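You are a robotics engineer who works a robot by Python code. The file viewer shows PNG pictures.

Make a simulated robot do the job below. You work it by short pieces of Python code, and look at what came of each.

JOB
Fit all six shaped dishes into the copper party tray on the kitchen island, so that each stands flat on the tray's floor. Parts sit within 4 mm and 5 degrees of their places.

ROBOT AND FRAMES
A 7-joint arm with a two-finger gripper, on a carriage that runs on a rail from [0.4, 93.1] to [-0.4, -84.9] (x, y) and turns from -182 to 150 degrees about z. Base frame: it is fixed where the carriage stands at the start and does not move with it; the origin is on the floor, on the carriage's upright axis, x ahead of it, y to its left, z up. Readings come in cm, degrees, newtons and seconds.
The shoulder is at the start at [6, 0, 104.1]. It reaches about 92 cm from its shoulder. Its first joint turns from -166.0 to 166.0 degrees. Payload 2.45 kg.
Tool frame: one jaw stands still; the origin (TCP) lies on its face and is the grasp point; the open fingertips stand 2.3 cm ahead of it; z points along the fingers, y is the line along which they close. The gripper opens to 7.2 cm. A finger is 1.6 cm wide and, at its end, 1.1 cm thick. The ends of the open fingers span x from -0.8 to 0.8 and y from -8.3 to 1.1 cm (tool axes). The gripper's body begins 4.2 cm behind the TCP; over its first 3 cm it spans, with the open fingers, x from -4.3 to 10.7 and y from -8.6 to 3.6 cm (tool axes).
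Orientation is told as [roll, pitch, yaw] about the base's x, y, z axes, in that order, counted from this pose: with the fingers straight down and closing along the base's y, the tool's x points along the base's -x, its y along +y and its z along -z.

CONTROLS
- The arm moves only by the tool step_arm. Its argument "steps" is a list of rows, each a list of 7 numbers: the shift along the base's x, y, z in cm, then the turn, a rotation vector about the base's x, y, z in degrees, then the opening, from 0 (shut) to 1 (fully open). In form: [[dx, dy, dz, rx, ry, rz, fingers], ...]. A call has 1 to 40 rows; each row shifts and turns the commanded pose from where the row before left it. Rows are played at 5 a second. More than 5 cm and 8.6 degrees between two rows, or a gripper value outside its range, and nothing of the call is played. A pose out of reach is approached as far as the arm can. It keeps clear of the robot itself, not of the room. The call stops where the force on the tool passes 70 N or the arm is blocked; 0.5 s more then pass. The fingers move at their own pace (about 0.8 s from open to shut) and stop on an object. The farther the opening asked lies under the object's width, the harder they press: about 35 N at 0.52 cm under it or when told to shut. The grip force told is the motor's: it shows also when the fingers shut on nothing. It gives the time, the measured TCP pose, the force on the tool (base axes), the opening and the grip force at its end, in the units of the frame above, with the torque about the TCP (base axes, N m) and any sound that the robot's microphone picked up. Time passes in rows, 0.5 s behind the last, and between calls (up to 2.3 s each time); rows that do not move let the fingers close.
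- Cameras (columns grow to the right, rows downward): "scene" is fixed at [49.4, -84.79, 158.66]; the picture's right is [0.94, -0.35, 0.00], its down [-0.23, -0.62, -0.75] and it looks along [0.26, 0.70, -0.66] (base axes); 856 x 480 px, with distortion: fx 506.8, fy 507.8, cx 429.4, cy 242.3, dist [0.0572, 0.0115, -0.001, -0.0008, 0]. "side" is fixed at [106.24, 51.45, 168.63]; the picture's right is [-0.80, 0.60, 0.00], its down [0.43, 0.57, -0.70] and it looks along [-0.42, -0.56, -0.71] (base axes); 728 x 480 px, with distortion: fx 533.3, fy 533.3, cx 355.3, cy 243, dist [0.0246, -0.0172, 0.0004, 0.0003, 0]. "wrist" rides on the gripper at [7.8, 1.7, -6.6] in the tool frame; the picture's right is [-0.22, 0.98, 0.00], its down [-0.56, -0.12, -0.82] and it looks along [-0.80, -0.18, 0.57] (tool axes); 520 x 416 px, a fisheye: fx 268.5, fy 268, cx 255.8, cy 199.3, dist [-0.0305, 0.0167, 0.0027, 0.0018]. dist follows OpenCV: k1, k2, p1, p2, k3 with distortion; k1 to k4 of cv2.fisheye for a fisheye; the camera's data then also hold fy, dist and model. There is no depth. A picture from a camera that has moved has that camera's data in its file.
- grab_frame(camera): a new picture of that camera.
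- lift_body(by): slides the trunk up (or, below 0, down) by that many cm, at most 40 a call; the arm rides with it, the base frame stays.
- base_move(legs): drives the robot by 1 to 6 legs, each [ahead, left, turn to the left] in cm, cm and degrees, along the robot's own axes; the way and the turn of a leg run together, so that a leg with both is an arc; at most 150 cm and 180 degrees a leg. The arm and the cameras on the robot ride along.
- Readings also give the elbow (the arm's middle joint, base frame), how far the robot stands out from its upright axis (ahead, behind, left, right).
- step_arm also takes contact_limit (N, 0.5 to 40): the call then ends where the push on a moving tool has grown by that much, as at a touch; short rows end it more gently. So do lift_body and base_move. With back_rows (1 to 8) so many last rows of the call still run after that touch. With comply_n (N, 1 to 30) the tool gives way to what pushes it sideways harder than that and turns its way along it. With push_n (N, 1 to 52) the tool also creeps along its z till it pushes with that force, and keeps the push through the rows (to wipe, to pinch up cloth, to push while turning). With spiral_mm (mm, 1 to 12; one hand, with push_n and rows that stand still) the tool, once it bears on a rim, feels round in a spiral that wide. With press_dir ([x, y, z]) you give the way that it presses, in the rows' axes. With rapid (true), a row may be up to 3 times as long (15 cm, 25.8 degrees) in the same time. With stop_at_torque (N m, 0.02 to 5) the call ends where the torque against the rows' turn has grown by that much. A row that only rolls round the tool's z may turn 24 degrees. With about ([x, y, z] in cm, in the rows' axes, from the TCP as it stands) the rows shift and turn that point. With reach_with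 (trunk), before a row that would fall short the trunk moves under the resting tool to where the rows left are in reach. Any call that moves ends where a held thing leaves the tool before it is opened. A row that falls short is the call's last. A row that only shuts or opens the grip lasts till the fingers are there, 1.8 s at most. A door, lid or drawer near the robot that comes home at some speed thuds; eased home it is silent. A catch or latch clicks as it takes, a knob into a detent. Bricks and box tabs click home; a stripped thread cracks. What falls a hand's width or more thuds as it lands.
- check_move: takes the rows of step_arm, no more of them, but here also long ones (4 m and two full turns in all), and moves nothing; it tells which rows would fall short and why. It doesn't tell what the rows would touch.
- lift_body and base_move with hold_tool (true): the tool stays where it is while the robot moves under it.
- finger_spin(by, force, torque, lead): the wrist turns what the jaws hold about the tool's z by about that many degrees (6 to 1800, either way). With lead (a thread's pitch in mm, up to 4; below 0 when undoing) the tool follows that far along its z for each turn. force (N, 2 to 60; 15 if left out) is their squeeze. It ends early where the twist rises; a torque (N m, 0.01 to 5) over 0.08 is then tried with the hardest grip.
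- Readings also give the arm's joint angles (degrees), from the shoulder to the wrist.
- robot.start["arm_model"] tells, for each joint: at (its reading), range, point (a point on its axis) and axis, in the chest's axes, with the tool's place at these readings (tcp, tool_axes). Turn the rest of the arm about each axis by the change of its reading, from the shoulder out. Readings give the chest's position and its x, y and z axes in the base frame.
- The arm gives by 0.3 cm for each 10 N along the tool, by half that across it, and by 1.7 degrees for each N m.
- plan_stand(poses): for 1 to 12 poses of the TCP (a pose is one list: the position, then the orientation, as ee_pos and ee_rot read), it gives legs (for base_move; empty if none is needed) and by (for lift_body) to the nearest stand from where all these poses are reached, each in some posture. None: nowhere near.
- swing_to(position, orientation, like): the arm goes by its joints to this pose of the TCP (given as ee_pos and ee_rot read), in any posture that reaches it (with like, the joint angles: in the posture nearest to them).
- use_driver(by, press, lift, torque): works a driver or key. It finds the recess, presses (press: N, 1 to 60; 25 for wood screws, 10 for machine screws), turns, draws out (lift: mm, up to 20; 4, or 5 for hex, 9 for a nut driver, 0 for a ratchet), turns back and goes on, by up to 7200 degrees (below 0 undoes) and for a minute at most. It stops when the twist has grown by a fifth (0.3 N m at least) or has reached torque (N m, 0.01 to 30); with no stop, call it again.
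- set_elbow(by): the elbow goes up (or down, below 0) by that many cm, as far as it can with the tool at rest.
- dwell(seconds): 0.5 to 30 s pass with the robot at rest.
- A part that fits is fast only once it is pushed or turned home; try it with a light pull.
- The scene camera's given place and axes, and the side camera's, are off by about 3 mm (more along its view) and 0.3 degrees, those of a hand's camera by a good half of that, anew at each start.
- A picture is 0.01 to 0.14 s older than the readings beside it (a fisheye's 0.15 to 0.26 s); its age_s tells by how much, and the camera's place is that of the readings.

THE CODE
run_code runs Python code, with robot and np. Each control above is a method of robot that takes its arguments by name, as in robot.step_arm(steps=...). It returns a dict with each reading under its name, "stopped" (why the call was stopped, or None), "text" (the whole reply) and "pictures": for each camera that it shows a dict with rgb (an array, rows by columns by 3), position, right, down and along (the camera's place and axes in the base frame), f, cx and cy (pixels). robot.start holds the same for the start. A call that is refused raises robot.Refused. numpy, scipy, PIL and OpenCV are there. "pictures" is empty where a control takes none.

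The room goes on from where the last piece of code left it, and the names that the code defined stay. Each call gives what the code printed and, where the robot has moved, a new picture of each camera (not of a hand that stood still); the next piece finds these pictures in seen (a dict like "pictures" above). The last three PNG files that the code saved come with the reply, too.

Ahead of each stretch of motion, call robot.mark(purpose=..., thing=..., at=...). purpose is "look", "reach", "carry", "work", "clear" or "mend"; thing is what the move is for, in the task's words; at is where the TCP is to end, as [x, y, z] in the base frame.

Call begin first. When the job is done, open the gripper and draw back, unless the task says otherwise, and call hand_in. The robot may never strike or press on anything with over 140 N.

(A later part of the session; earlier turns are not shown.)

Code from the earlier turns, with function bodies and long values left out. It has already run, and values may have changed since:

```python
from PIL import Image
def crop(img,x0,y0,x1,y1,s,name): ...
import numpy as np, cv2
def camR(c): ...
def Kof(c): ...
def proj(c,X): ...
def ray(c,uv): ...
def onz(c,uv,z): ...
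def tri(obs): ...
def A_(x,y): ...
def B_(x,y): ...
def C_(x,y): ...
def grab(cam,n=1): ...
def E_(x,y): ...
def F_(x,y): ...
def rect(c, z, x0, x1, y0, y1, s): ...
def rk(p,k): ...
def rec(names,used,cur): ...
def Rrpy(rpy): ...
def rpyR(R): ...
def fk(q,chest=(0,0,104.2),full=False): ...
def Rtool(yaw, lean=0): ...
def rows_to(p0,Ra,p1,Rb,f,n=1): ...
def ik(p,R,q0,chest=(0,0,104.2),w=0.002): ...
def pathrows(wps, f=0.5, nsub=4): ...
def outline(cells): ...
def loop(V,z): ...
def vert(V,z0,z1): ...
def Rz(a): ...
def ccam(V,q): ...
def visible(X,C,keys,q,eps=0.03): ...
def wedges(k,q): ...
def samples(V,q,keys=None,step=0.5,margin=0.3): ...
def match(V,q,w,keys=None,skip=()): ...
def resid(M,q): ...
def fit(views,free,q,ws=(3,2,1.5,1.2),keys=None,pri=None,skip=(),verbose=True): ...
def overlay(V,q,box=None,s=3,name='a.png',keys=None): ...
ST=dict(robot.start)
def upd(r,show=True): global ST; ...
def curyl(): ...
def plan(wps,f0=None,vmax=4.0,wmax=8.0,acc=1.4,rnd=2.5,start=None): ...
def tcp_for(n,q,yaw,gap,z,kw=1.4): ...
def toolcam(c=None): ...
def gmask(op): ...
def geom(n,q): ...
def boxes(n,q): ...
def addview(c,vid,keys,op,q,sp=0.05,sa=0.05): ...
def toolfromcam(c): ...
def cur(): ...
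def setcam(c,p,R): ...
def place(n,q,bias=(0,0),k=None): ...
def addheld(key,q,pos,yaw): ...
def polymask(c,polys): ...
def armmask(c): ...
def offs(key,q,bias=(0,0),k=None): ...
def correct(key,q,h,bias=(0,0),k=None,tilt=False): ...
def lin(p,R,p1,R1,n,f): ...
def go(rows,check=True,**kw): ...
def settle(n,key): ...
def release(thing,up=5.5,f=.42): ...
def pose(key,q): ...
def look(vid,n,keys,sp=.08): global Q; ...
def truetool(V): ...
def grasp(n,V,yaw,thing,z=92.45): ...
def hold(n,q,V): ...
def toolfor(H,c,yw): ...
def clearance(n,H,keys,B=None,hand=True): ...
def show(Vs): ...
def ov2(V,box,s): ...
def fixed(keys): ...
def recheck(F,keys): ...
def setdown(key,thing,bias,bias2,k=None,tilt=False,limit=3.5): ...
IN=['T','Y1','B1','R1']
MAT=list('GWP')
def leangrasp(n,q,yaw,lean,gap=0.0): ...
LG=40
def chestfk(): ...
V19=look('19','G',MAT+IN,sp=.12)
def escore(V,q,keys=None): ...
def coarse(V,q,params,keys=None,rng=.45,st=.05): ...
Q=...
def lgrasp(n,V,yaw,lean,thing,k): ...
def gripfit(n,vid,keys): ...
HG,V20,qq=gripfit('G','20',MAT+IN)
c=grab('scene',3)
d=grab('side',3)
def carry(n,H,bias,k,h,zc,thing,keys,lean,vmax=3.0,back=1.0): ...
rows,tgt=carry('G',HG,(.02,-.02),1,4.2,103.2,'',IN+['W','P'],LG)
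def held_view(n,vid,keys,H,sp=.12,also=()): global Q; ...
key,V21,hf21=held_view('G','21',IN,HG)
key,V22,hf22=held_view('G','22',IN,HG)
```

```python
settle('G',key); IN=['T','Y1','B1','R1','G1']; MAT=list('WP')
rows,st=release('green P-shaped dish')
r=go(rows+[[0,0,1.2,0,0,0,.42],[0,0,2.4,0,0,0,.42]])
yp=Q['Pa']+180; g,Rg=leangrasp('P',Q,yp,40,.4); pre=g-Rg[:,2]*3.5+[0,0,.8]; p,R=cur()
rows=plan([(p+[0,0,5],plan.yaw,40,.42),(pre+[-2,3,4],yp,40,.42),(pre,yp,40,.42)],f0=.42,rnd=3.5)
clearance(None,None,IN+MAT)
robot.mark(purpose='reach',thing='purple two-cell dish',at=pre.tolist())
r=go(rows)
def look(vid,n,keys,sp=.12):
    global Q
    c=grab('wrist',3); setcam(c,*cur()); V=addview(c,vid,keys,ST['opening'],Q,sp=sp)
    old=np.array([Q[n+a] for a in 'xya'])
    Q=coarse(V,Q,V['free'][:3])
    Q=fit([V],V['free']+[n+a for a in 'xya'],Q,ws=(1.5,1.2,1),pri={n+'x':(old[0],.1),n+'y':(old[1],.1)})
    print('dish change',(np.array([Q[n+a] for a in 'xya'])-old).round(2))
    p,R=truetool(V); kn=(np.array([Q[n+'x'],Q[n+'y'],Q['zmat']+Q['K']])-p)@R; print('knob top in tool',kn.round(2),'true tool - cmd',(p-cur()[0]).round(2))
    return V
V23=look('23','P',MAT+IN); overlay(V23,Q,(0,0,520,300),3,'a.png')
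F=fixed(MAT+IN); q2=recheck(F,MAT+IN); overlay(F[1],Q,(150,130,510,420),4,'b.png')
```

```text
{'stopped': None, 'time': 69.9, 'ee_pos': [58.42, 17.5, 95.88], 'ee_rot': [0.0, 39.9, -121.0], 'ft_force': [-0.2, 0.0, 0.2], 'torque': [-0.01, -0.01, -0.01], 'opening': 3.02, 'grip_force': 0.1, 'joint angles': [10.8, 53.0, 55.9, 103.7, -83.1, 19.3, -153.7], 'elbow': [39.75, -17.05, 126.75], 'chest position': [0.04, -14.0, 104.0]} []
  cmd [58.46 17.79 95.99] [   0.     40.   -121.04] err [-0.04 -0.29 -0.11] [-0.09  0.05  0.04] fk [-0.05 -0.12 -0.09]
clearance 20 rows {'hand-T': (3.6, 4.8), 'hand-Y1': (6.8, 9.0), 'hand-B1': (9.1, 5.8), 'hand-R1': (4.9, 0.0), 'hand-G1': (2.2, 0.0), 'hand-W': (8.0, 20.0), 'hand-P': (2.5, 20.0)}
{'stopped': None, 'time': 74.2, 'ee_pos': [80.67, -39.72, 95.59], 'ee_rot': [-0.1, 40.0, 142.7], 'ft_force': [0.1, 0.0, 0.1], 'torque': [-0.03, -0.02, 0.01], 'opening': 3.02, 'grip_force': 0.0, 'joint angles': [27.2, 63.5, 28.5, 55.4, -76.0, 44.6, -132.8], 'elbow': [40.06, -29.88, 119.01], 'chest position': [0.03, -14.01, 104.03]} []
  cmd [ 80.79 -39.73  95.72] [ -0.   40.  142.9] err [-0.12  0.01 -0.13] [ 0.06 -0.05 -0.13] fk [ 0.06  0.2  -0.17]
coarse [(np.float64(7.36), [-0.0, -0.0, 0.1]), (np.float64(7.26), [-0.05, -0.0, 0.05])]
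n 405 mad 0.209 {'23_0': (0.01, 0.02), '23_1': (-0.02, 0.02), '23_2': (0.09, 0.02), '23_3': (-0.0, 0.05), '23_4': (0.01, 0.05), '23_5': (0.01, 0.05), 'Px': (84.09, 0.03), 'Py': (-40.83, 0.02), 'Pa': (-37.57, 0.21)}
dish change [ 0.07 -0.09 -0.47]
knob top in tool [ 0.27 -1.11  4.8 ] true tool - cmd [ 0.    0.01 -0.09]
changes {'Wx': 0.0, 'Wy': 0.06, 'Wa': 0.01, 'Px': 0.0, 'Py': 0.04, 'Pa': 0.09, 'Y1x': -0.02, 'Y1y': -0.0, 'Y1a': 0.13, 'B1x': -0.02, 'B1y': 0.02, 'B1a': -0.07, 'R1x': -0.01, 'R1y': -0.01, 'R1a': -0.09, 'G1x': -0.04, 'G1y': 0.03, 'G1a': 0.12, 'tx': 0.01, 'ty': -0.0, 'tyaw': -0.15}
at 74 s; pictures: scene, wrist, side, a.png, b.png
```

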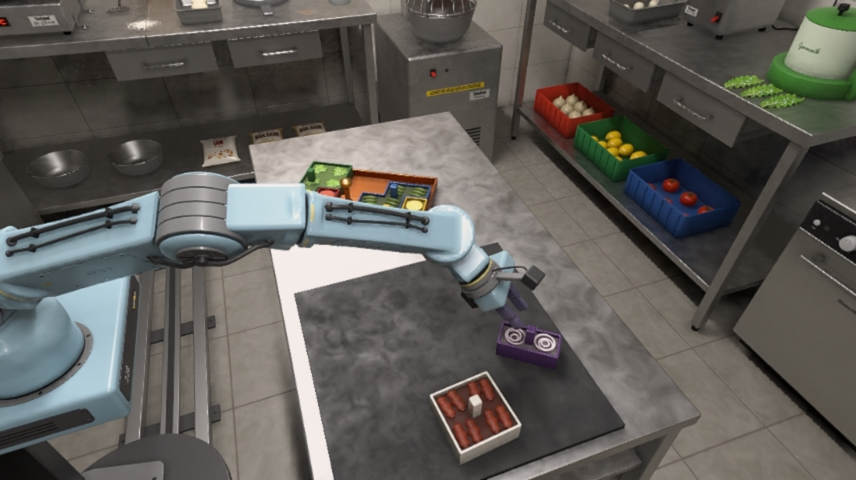

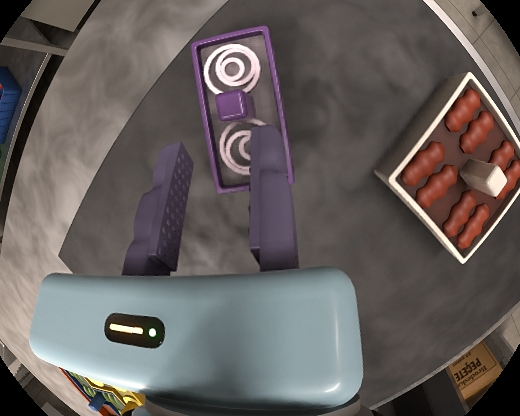

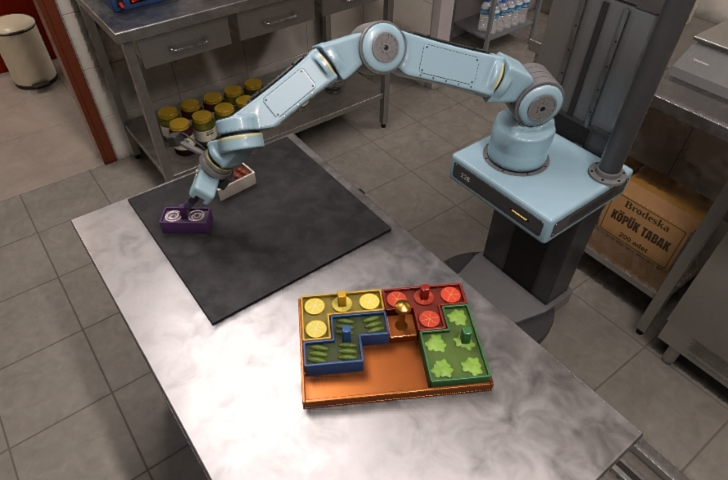

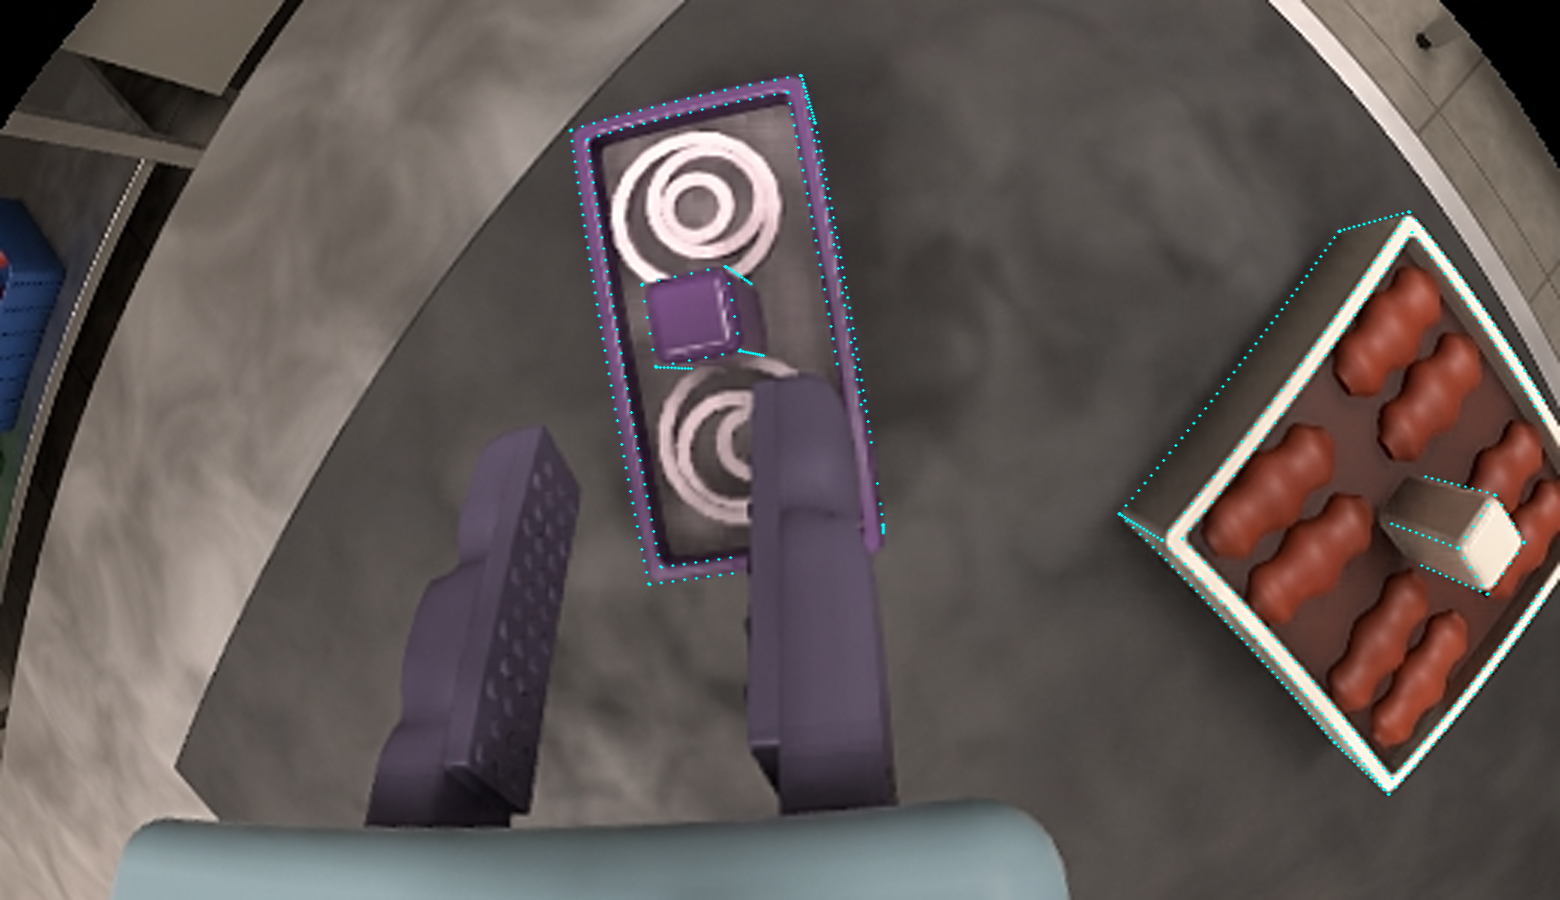

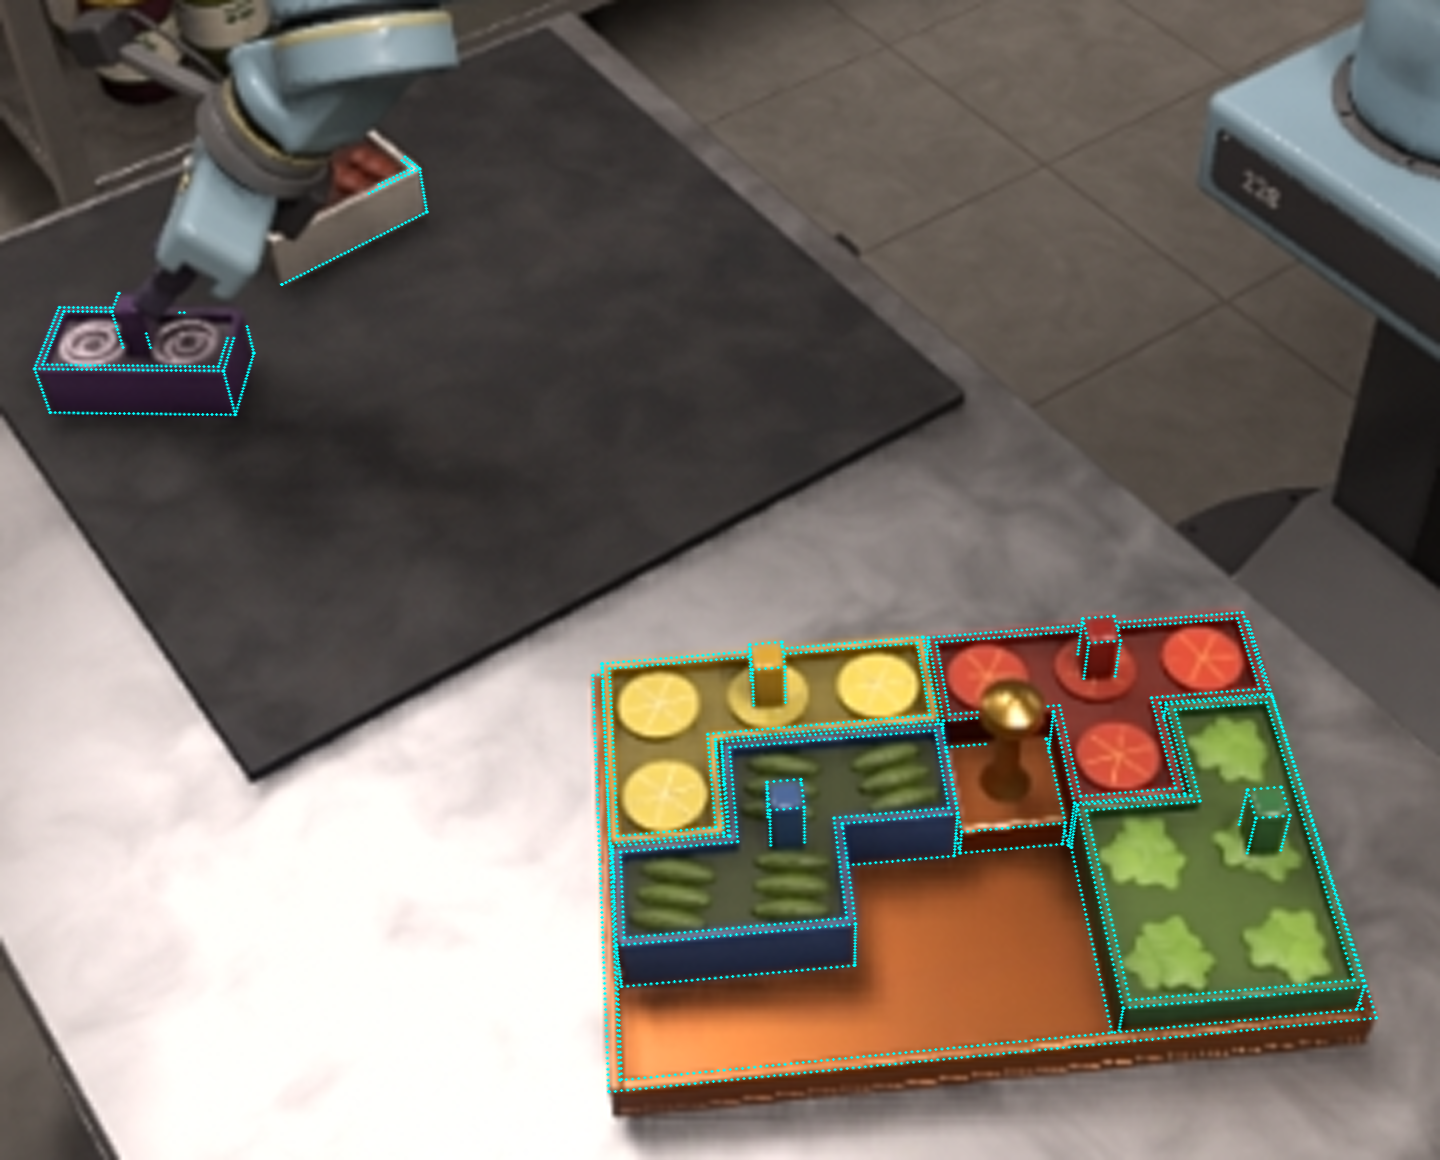

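```python
r=lgrasp('P',V23,Q['Pa']+180,40,'purple two-cell dish',0)
assert 1.35<r['opening']<1.7 and r['grip_force']>25
HP,V24,qq=gripfit('P','24',MAT+IN)
assert np.linalg.norm(HP[1]-HG[1])<.5
rows,tgt=carry('P',HP,(-.03,-.02),0,4.1,99.8,'',IN+['W'],40,vmax=3.2)
robot.mark(purpose='carry',thing='purple two-cell dish',at=tgt.tolist())
r=go(rows)
key,V25,hf25=held_view('P','25',IN,HP); offs(key,Q); show(V25)
```

```text
every row is in reach
{'stopped': None, 'time': 76.2, 'ee_pos': [82.85, -40.99, 92.24], 'ee_rot': [-0.1, 39.8, 142.1], 'ft_force': [-0.2, 0.2, 0.2], 'torque': [0.03, -0.01, 0.01], 'opening': 1.52, 'grip_force': 34.4, 'joint angles': [25.5, 70.8, 28.8, 44.6, -74.5, 46.2, -138.3], 'elbow': [42.26, -29.57, 114.13], 'chest position': [0.03, -14.01, 104.03]} []
  cmd [ 82.89 -40.86  92.29] [  0.    40.   142.43] err [-0.04 -0.13 -0.05] [ 0.18  0.11 -0.27] fk [ 0.08  0.18 -0.12]
coarse [(np.float64(7.7), [-0.0, -0.15, 0.15]), (np.float64(7.62), [-0.0, -0.2, 0.1])]
n 301 mad 0.249 {'24_0': (-0.01, 0.03), '24_1': (-0.17, 0.02), '24_2': (0.1, 0.04), '24_3': (-0.03, 0.05), '24_4': (0.01, 0.05), '24_5': (0.0, 0.05), 'Px': (84.12, 0.04), 'Py': (-40.81, 0.02), 'Pa': (-38.02, 0.2)}
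dish in tool [-3.22 -0.78  5.08]
[79.72 11.59 96.2 ] [  0.    40.   149.85] 149.85113053857674
clearance 23 rows {'dish-T': (2.3, 23.0), 'dish-Y1': (4.4, 14.8), 'dish-B1': (0.8, 23.0), 'dish-R1': (11.2, 18.5), 'dish-G1': (10.5, 23.0), 'dish-W': (6.0, 0.0), 'hand-T': (6.0, 23.0), 'hand-Y1': (7.5, 23.0), 'hand-B1': (4.6, 23.0), 'hand-R1': (11.8, 23.0), 'hand-G1': (11.4, 23.0), 'hand-W': (5.4, 0.0)}
{'stopped': None, 'time': 81.2, 'ee_pos': [79.7, 11.75, 95.97], 'ee_rot': [-0.1, 40.3, 149.5], 'ft_force': [0.1, 0.5, -0.3], 'torque': [0.0, 0.01, 0.0], 'opening': 1.52, 'grip_force': 34.6, 'joint angles': [-20.0, 68.5, 21.8, 40.7, -83.0, 72.1, -118.2], 'elbow': [42.17, 0.62, 115.65], 'chest position': [-0.01, -13.93, 104.18]} []
  cmd [79.72 11.59 96.2 ] [  0.    40.   149.85] err [-0.02  0.16 -0.23] [-0.09 -0.3  -0.29] fk [-0.19  0.37 -0.14]
coarse [(np.float64(6.64), [0.1, -0.05, 0.15]), (np.float64(6.62), [0.05, -0.0, 0.1])]
coarse [(np.float64(6.29), [0.05, -0.15, 0.05]), (np.float64(6.27), [0.05, -0.15, 0.1])]
n 2303 mad 0.282 {'Ph25x': (80.79, 0.02), 'Ph25y': (11.69, 0.02), 'Ph25z': (90.19, 0.04), 'Ph25a': (-30.58, 0.15), 'Ph25rx': (0.16, 0.35), 'Ph25ry': (-0.04, 0.41), '25_0': (0.08, 0.01), '25_1': (0.0, 0.02), '25_2': (0.11, 0.01), '25_3': (-0.08, 0.04), '25_4': (0.02, 0.04), '25_5': (-0.02, 0.03)}
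Ph25 off u,v,z [ 0.042 -0.167  4.051] yaw 0.02 tilt 0.16 -0.04
at 81 s; pictures: scene, wrist, side, a.png, b.png, c.png
```

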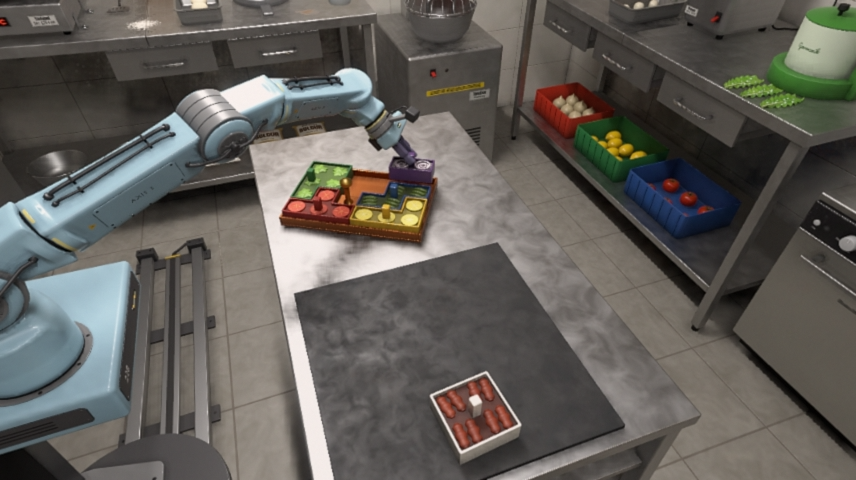

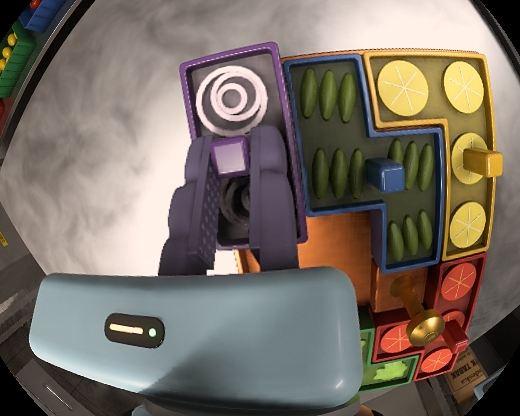

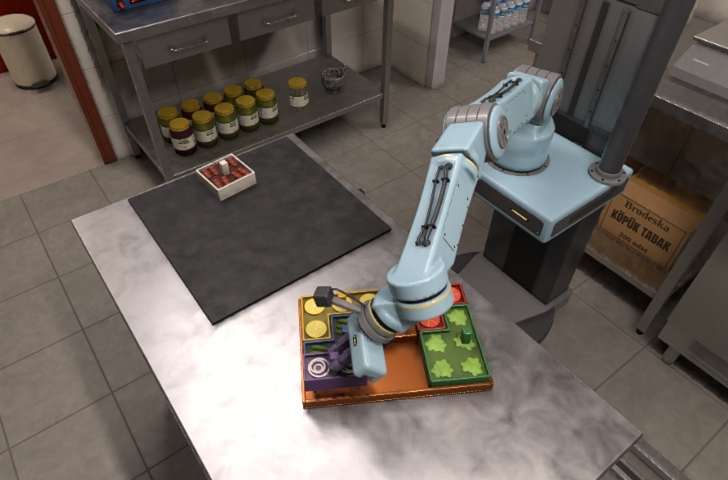

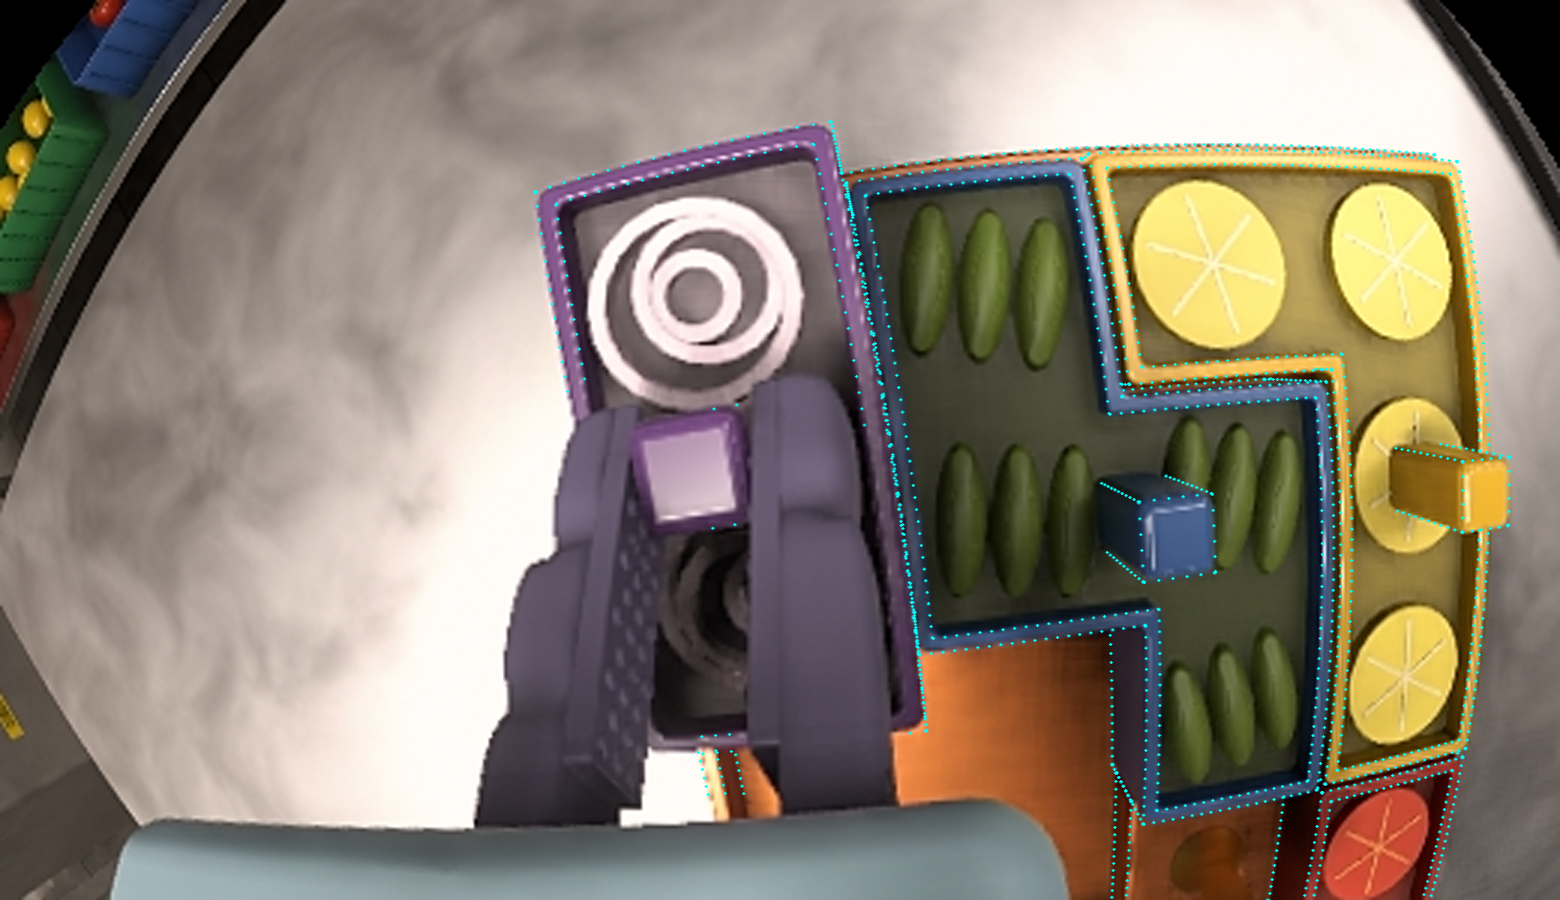

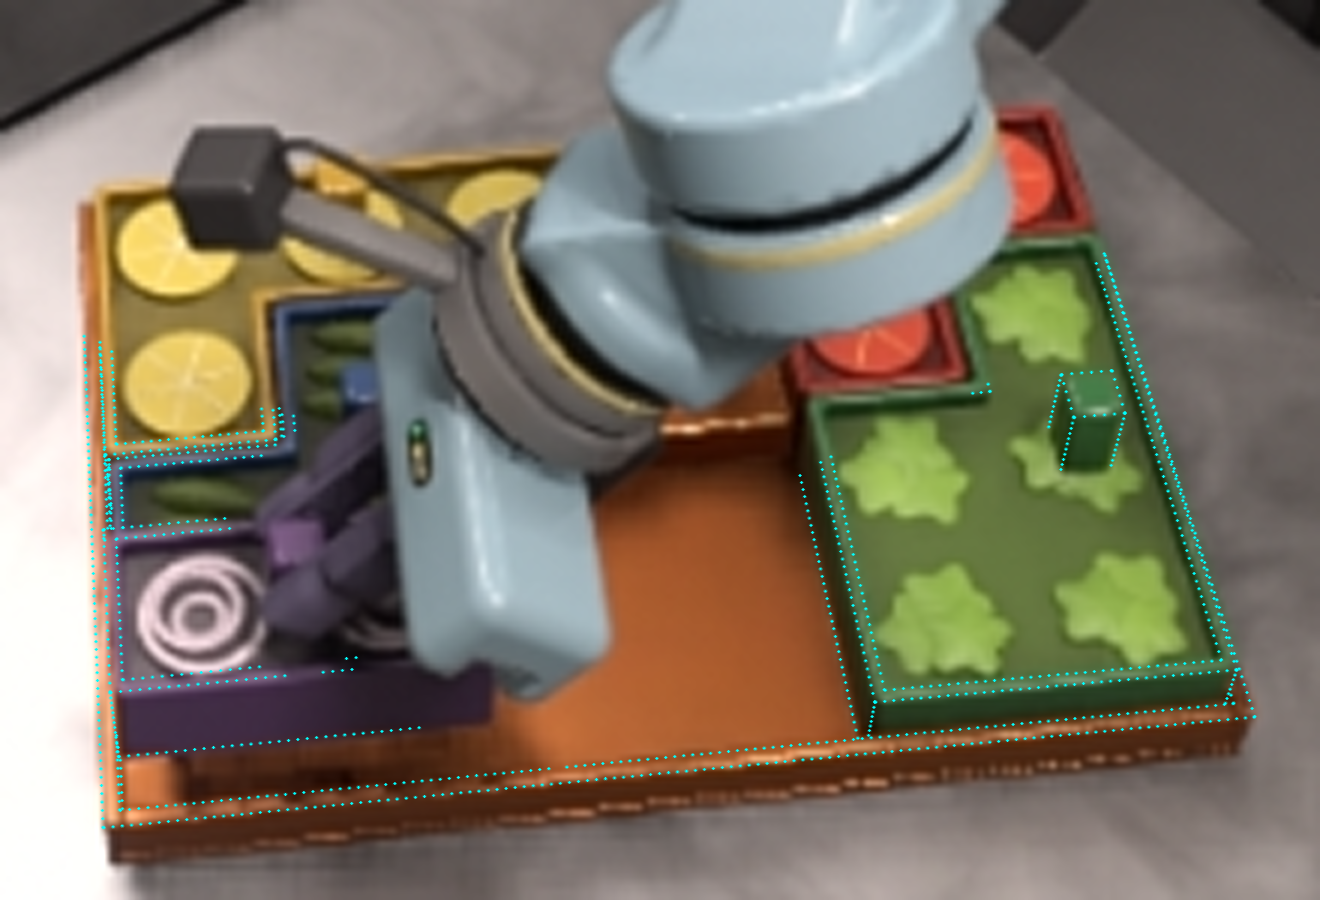

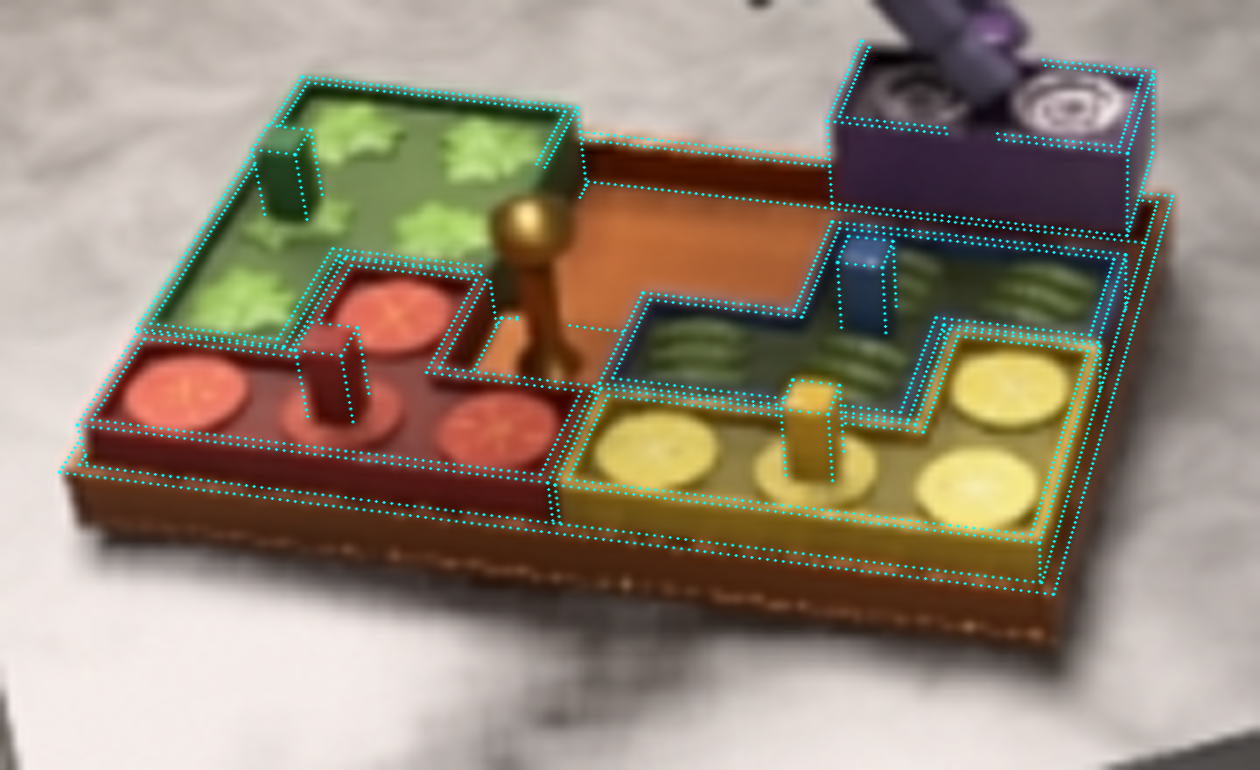

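```python
r=setdown(key,'purple two-cell dish',(-.05,-.03),(.02,-.02))
key,V26,hf26=held_view('P','26',IN,HP); offs(key,Q); show(V26)
```

```text
{'stopped': "stopped in row 20: the force on the tool changed by as much as was asked; the commanded pose now lies on the row's line, as far along as the tool got", 'time': 85.8, 'ee_pos': [79.62, 11.64, 92.08], 'ee_rot': [-0.2, 40.1, 149.3], 'ft_force': [0.9, 0.5, 0.1], 'torque': [0.05, 0.05, 0.02], 'opening': 1.52, 'grip_force': 35.2, 'joint angles': [-20.0, 71.2, 21.0, 41.6, -83.2, 68.8, -114.2], 'elbow': [42.59, 0.52, 113.8], 'chest position': [-0.02, -13.94, 104.17]} []
  cmd [79.78 11.73 92.09] [  0.    40.   149.83] err [-0.16 -0.09 -0.01] [ 0.08 -0.16 -0.4 ] fk [-0.16  0.16  0.01]
height left by command -0.05
coarse [(np.float64(6.58), [0.1, -0.05, -0.0]), (np.float64(6.52), [0.05, -0.05, -0.05])]
coarse [(np.float64(6.43), [-0.25, -0.15, -0.25]), (np.float64(6.36), [0.1, -0.1, -0.05])]
n 1963 mad 0.3 {'Ph26x': (80.62, 0.03), 'Ph26y': (11.68, 0.02), 'Ph26z': (85.8, 0.05), 'Ph26a': (-29.87, 0.23), 'Ph26rx': (0.03, 0.39), 'Ph26ry': (0.01, 0.44), '26_0': (0.1, 0.01), '26_1': (-0.04, 0.01), '26_2': (-0.02, 0.01), '26_3': (-0.07, 0.04), '26_4': (0.04, 0.04), '26_5': (-0.01, 0.03)}
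Ph26 off u,v,z [-0.106 -0.265 -0.332] yaw 0.73 tilt 0.03 0.01
at 86 s; pictures: scene, wrist, side, a.png, b.png, c.png
```

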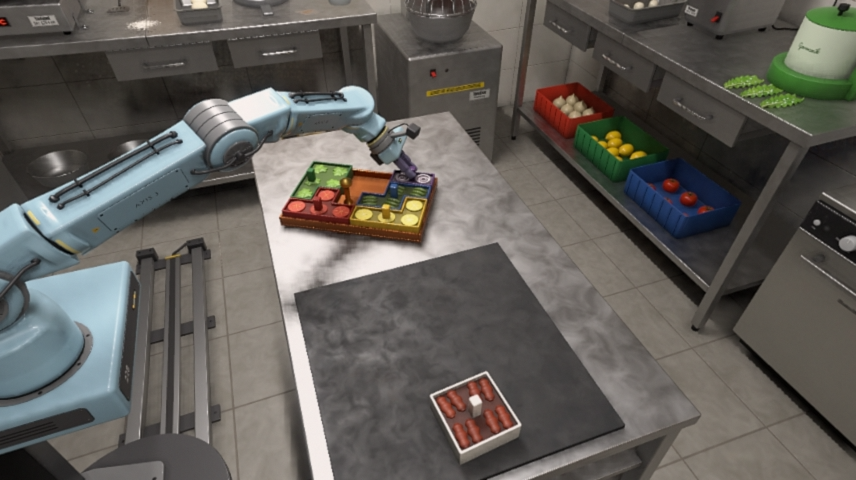

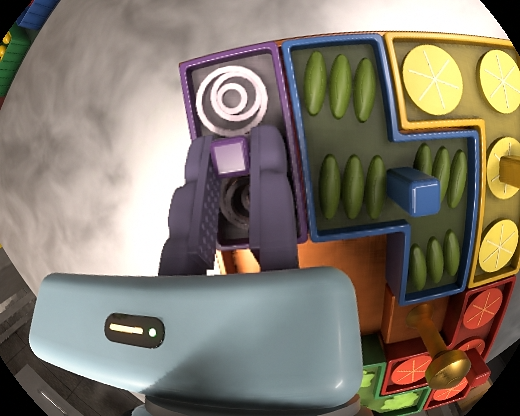

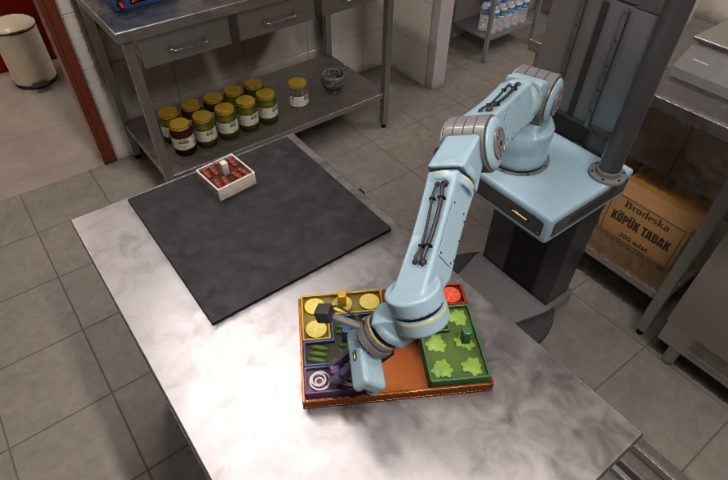

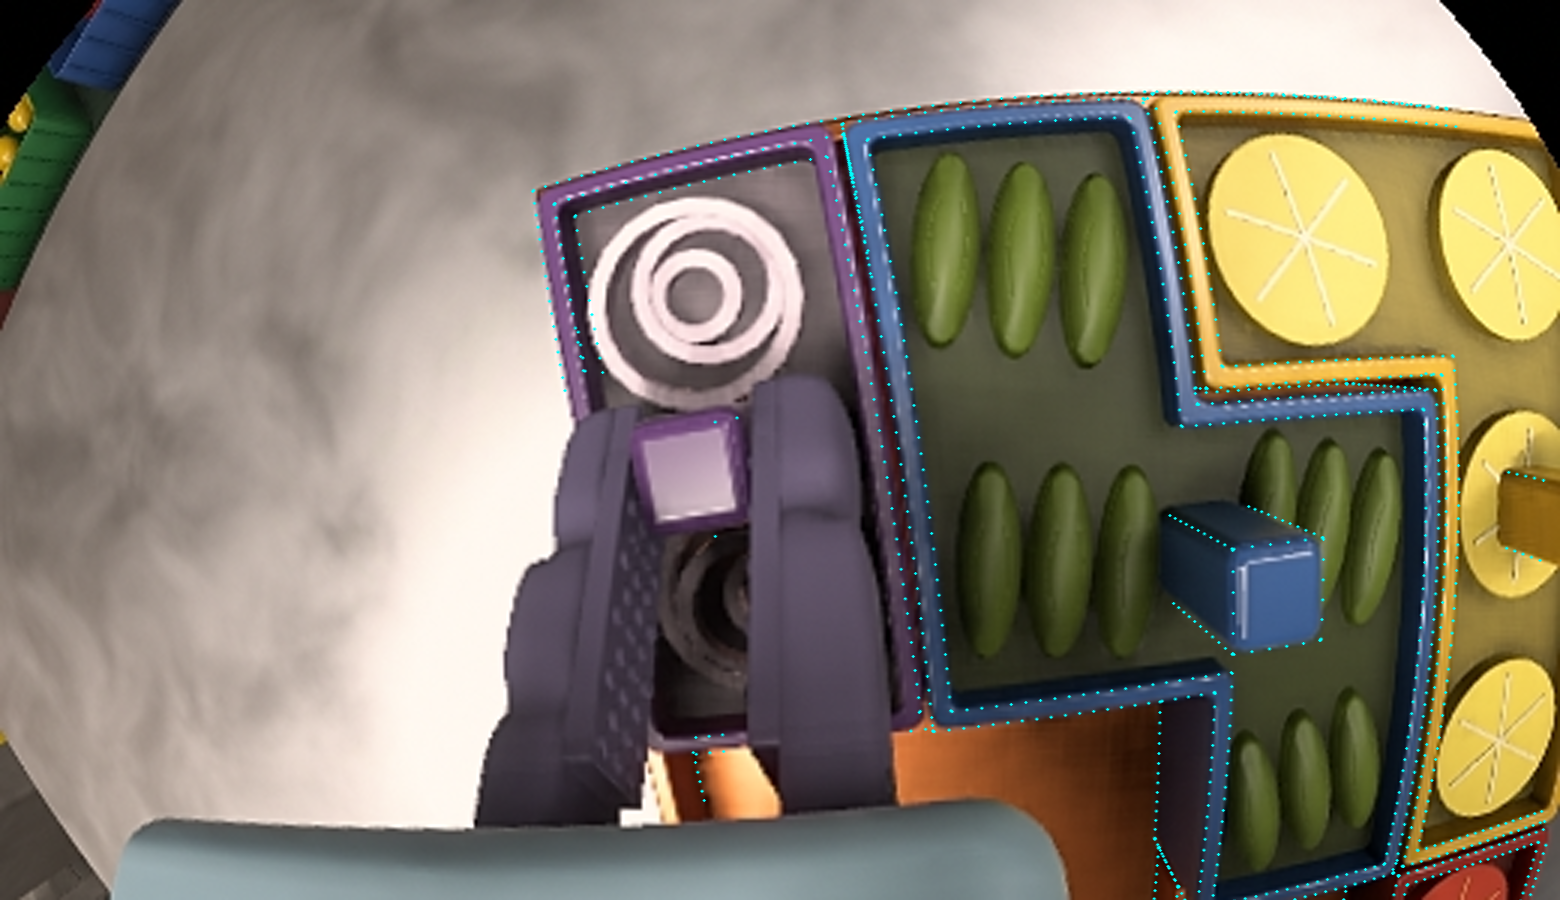

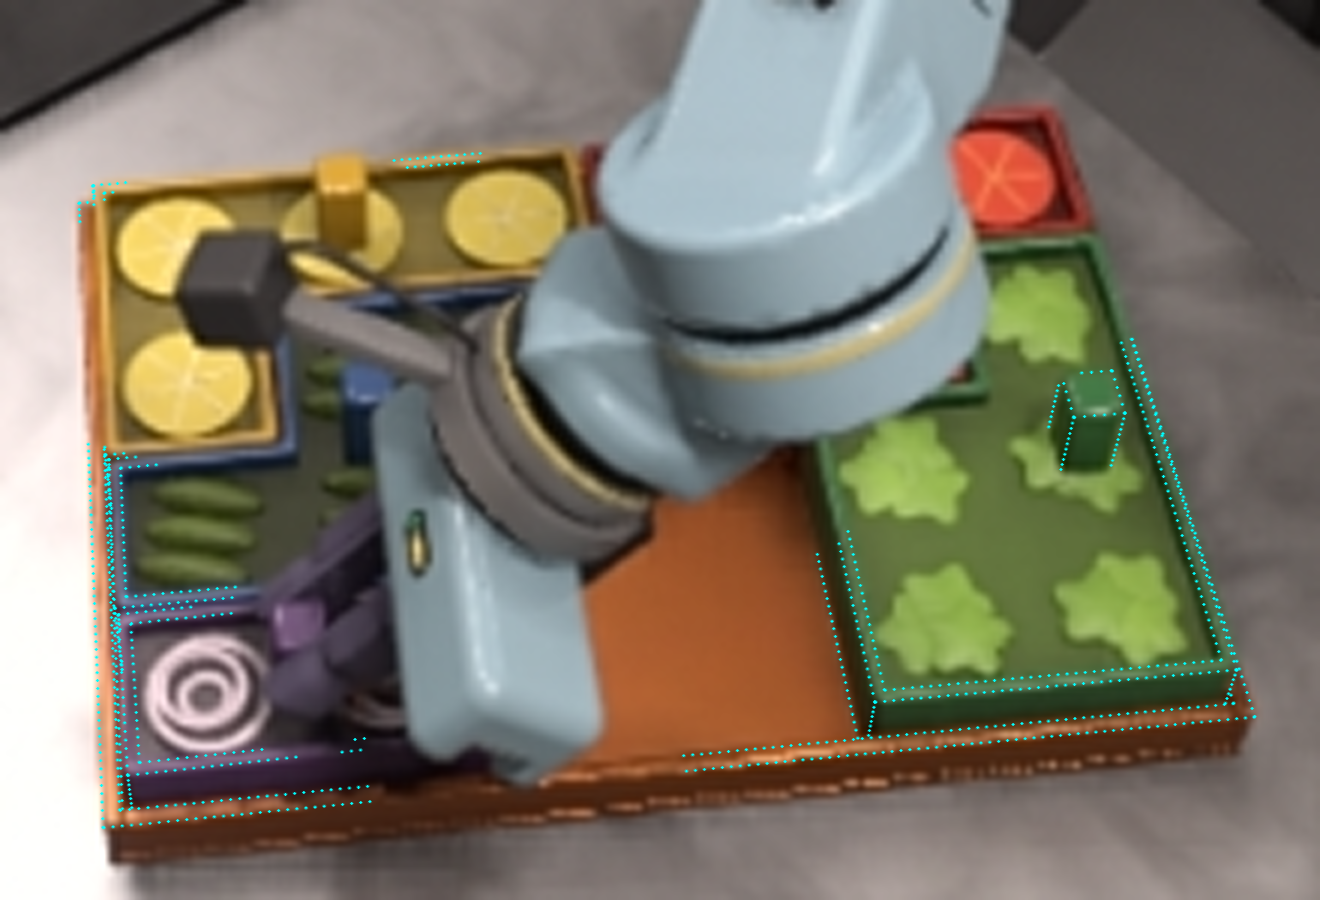

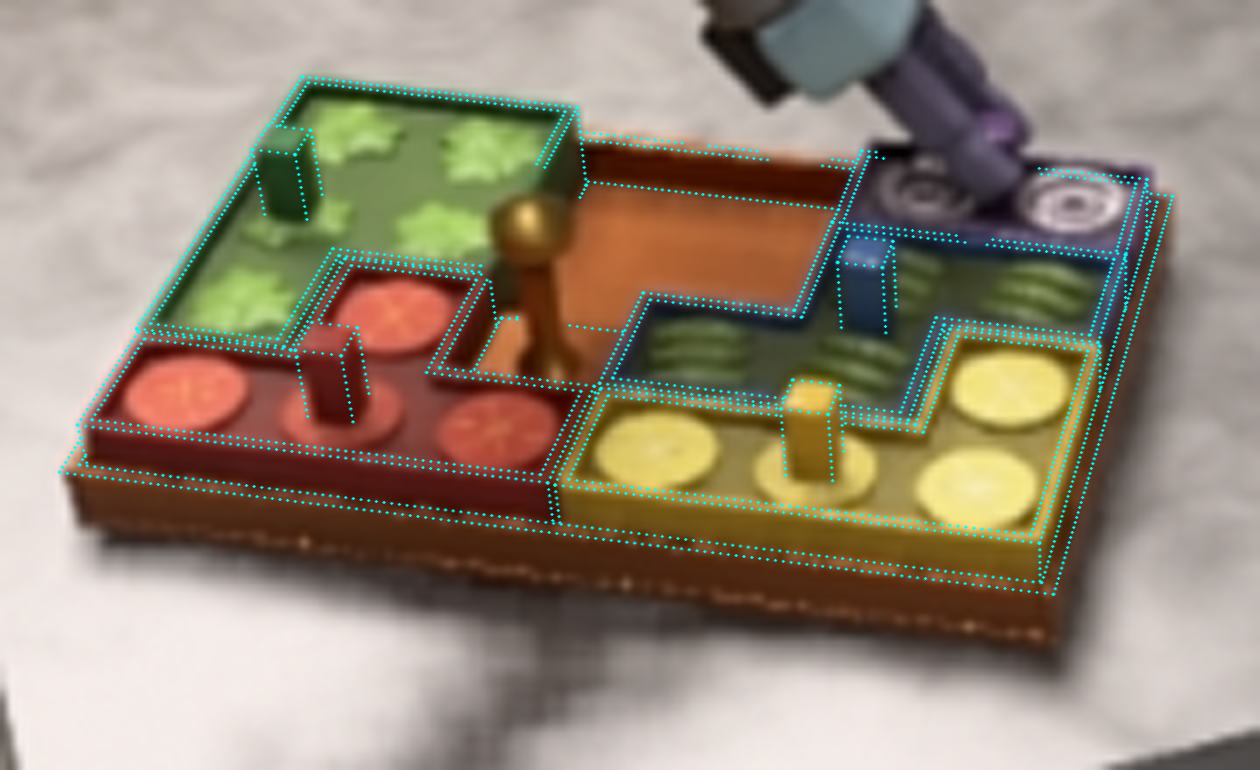

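```python
c,yw=place('P',Q); addheld(key,Q,c,yw); Q=fit(V26,hf26+V26[0]['free'],Q,ws=(1.5,1.2,1)); e=offs(key,Q)
assert abs(e[2])<.2 and np.hypot(*e[:2])<.2
settle('P',key); IN=['T','Y1','B1','R1','G1','P1']; MAT=['W']
rows,st=release('purple two-cell dish')
r=go(rows+[[0,0,1.2,0,0,0,.42],[0,0,2.4,0,0,0,.42]])
LW=25; yq=Q['Wa']+90; g,Rg=leangrasp('W',Q,yq,LW,.4); pre=g-Rg[:,2]*3.5+[0,0,.5]; p,R=cur()
rows=plan([(p+[-1,-1.5,3.5],plan.yaw,40,.42),(pre+[0,3,3.5],yq,LW,.42),(pre,yq,LW,.42)],f0=.42,rnd=3.5)
clearance(None,None,IN+MAT)
robot.mark(purpose='reach',thing='white square dish',at=pre.tolist())
r=go(rows)
V27=look('27','W',MAT+IN); overlay(V27,Q,(0,0,520,300),3,'a.png')
F=fixed(MAT+IN); q2=recheck(F,MAT+IN); overlay(F[1],Q,(150,130,510,420),4,'b.png')
```

```text
n 2051 mad 0.308 {'Ph26x': (80.88, 0.02), 'Ph26y': (11.84, 0.02), 'Ph26z': (86.09, 0.04), 'Ph26a': (-30.22, 0.15), 'Ph26rx': (0.24, 0.34), 'Ph26ry': (-0.09, 0.42), '26_0': (0.09, 0.01), '26_1': (-0.04, 0.01), '26_2': (-0.03, 0.01), '26_3': (-0.07, 0.04), '26_4': (0.04, 0.04), '26_5': (-0.0, 0.03)}
Ph26 off u,v,z [ 0.04   0.001 -0.041] yaw 0.38 tilt 0.24 -0.09
{'stopped': None, 'time': 87.3, 'ee_pos': [79.52, 11.41, 95.68], 'ee_rot': [-0.3, 40.0, 149.4], 'ft_force': [-0.9, 0.0, 0.8], 'torque': [-0.03, -0.04, 0.0], 'opening': 2.99, 'grip_force': 0.1, 'joint angles': [-19.9, 68.0, 20.9, 42.1, -81.8, 70.9, -117.2], 'elbow': [41.92, 0.62, 116.01], 'chest position': [-0.01, -13.93, 104.17]} []
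  cmd [79.63 11.47 95.79] [  0.    40.   149.83] err [-0.11 -0.06 -0.11] [ 0.2  -0.12 -0.24] fk [-0.23  0.29 -0.05]
clearance 19 rows {'hand-T': (5.6, 0.0), 'hand-Y1': (7.1, 4.8), 'hand-B1': (4.1, 0.0), 'hand-R1': (11.4, 0.0), 'hand-G1': (11.1, 0.0), 'hand-P1': (1.9, 0.0), 'hand-W': (2.4, 19.0)}
{'stopped': None, 'time': 91.5, 'ee_pos': [68.56, -47.66, 96.2], 'ee_rot': [0.0, 25.0, 94.9], 'ft_force': [0.6, 0.1, 0.7], 'torque': [-0.01, 0.01, -0.02], 'opening': 2.99, 'grip_force': 0.1, 'joint angles': [30.1, 58.0, 17.2, 58.3, -63.0, 70.6, -116.0], 'elbow': [38.17, -31.24, 122.59], 'chest position': [-0.1, -14.0, 104.07]} []
  cmd [ 68.56 -47.7   96.06] [ 0.   25.   94.96] err [-0.    0.04  0.14] [-0.   -0.   -0.06] fk [-0.08  0.19  0.01]
coarse [(np.float64(10.39), [-0.0, 0.05, -0.1]), (np.float64(10.39), [-0.0, 0.05, -0.15])]
n 177 mad 0.126 {'27_0': (-0.01, 0.08), '27_1': (0.04, 0.07), '27_2': (-0.11, 0.04), '27_3': (-0.0, 0.05), '27_4': (-0.0, 0.05), '27_5': (0.0, 0.05), 'Wx': (69.88, 0.08), 'Wy': (-49.68, 0.08), 'Wa': (4.99, 0.14)}
dish change [-0.01  0.01  0.03]
knob top in tool [ 0.16 -1.15  4.54] true tool - cmd [-0.   -0.02  0.11]
changes {'Wx': 0.02, 'Wy': 0.06, 'Wa': -0.07, 'Y1x': -0.02, 'Y1y': -0.0, 'Y1a': 0.08, 'B1x': -0.03, 'B1y': -0.01, 'B1a': -0.13, 'R1x': -0.01, 'R1y': -0.01, 'R1a': -0.07, 'G1x': -0.04, 'G1y': 0.03, 'G1a': 0.11, 'P1x': 0.05, 'P1y': 0.01, 'P1a': -0.41, 'tx': 0.03, 'ty': 0.01, 'tyaw': -0.09}
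at 92 s; pictures: scene, wrist, side, a.png, b.png
```

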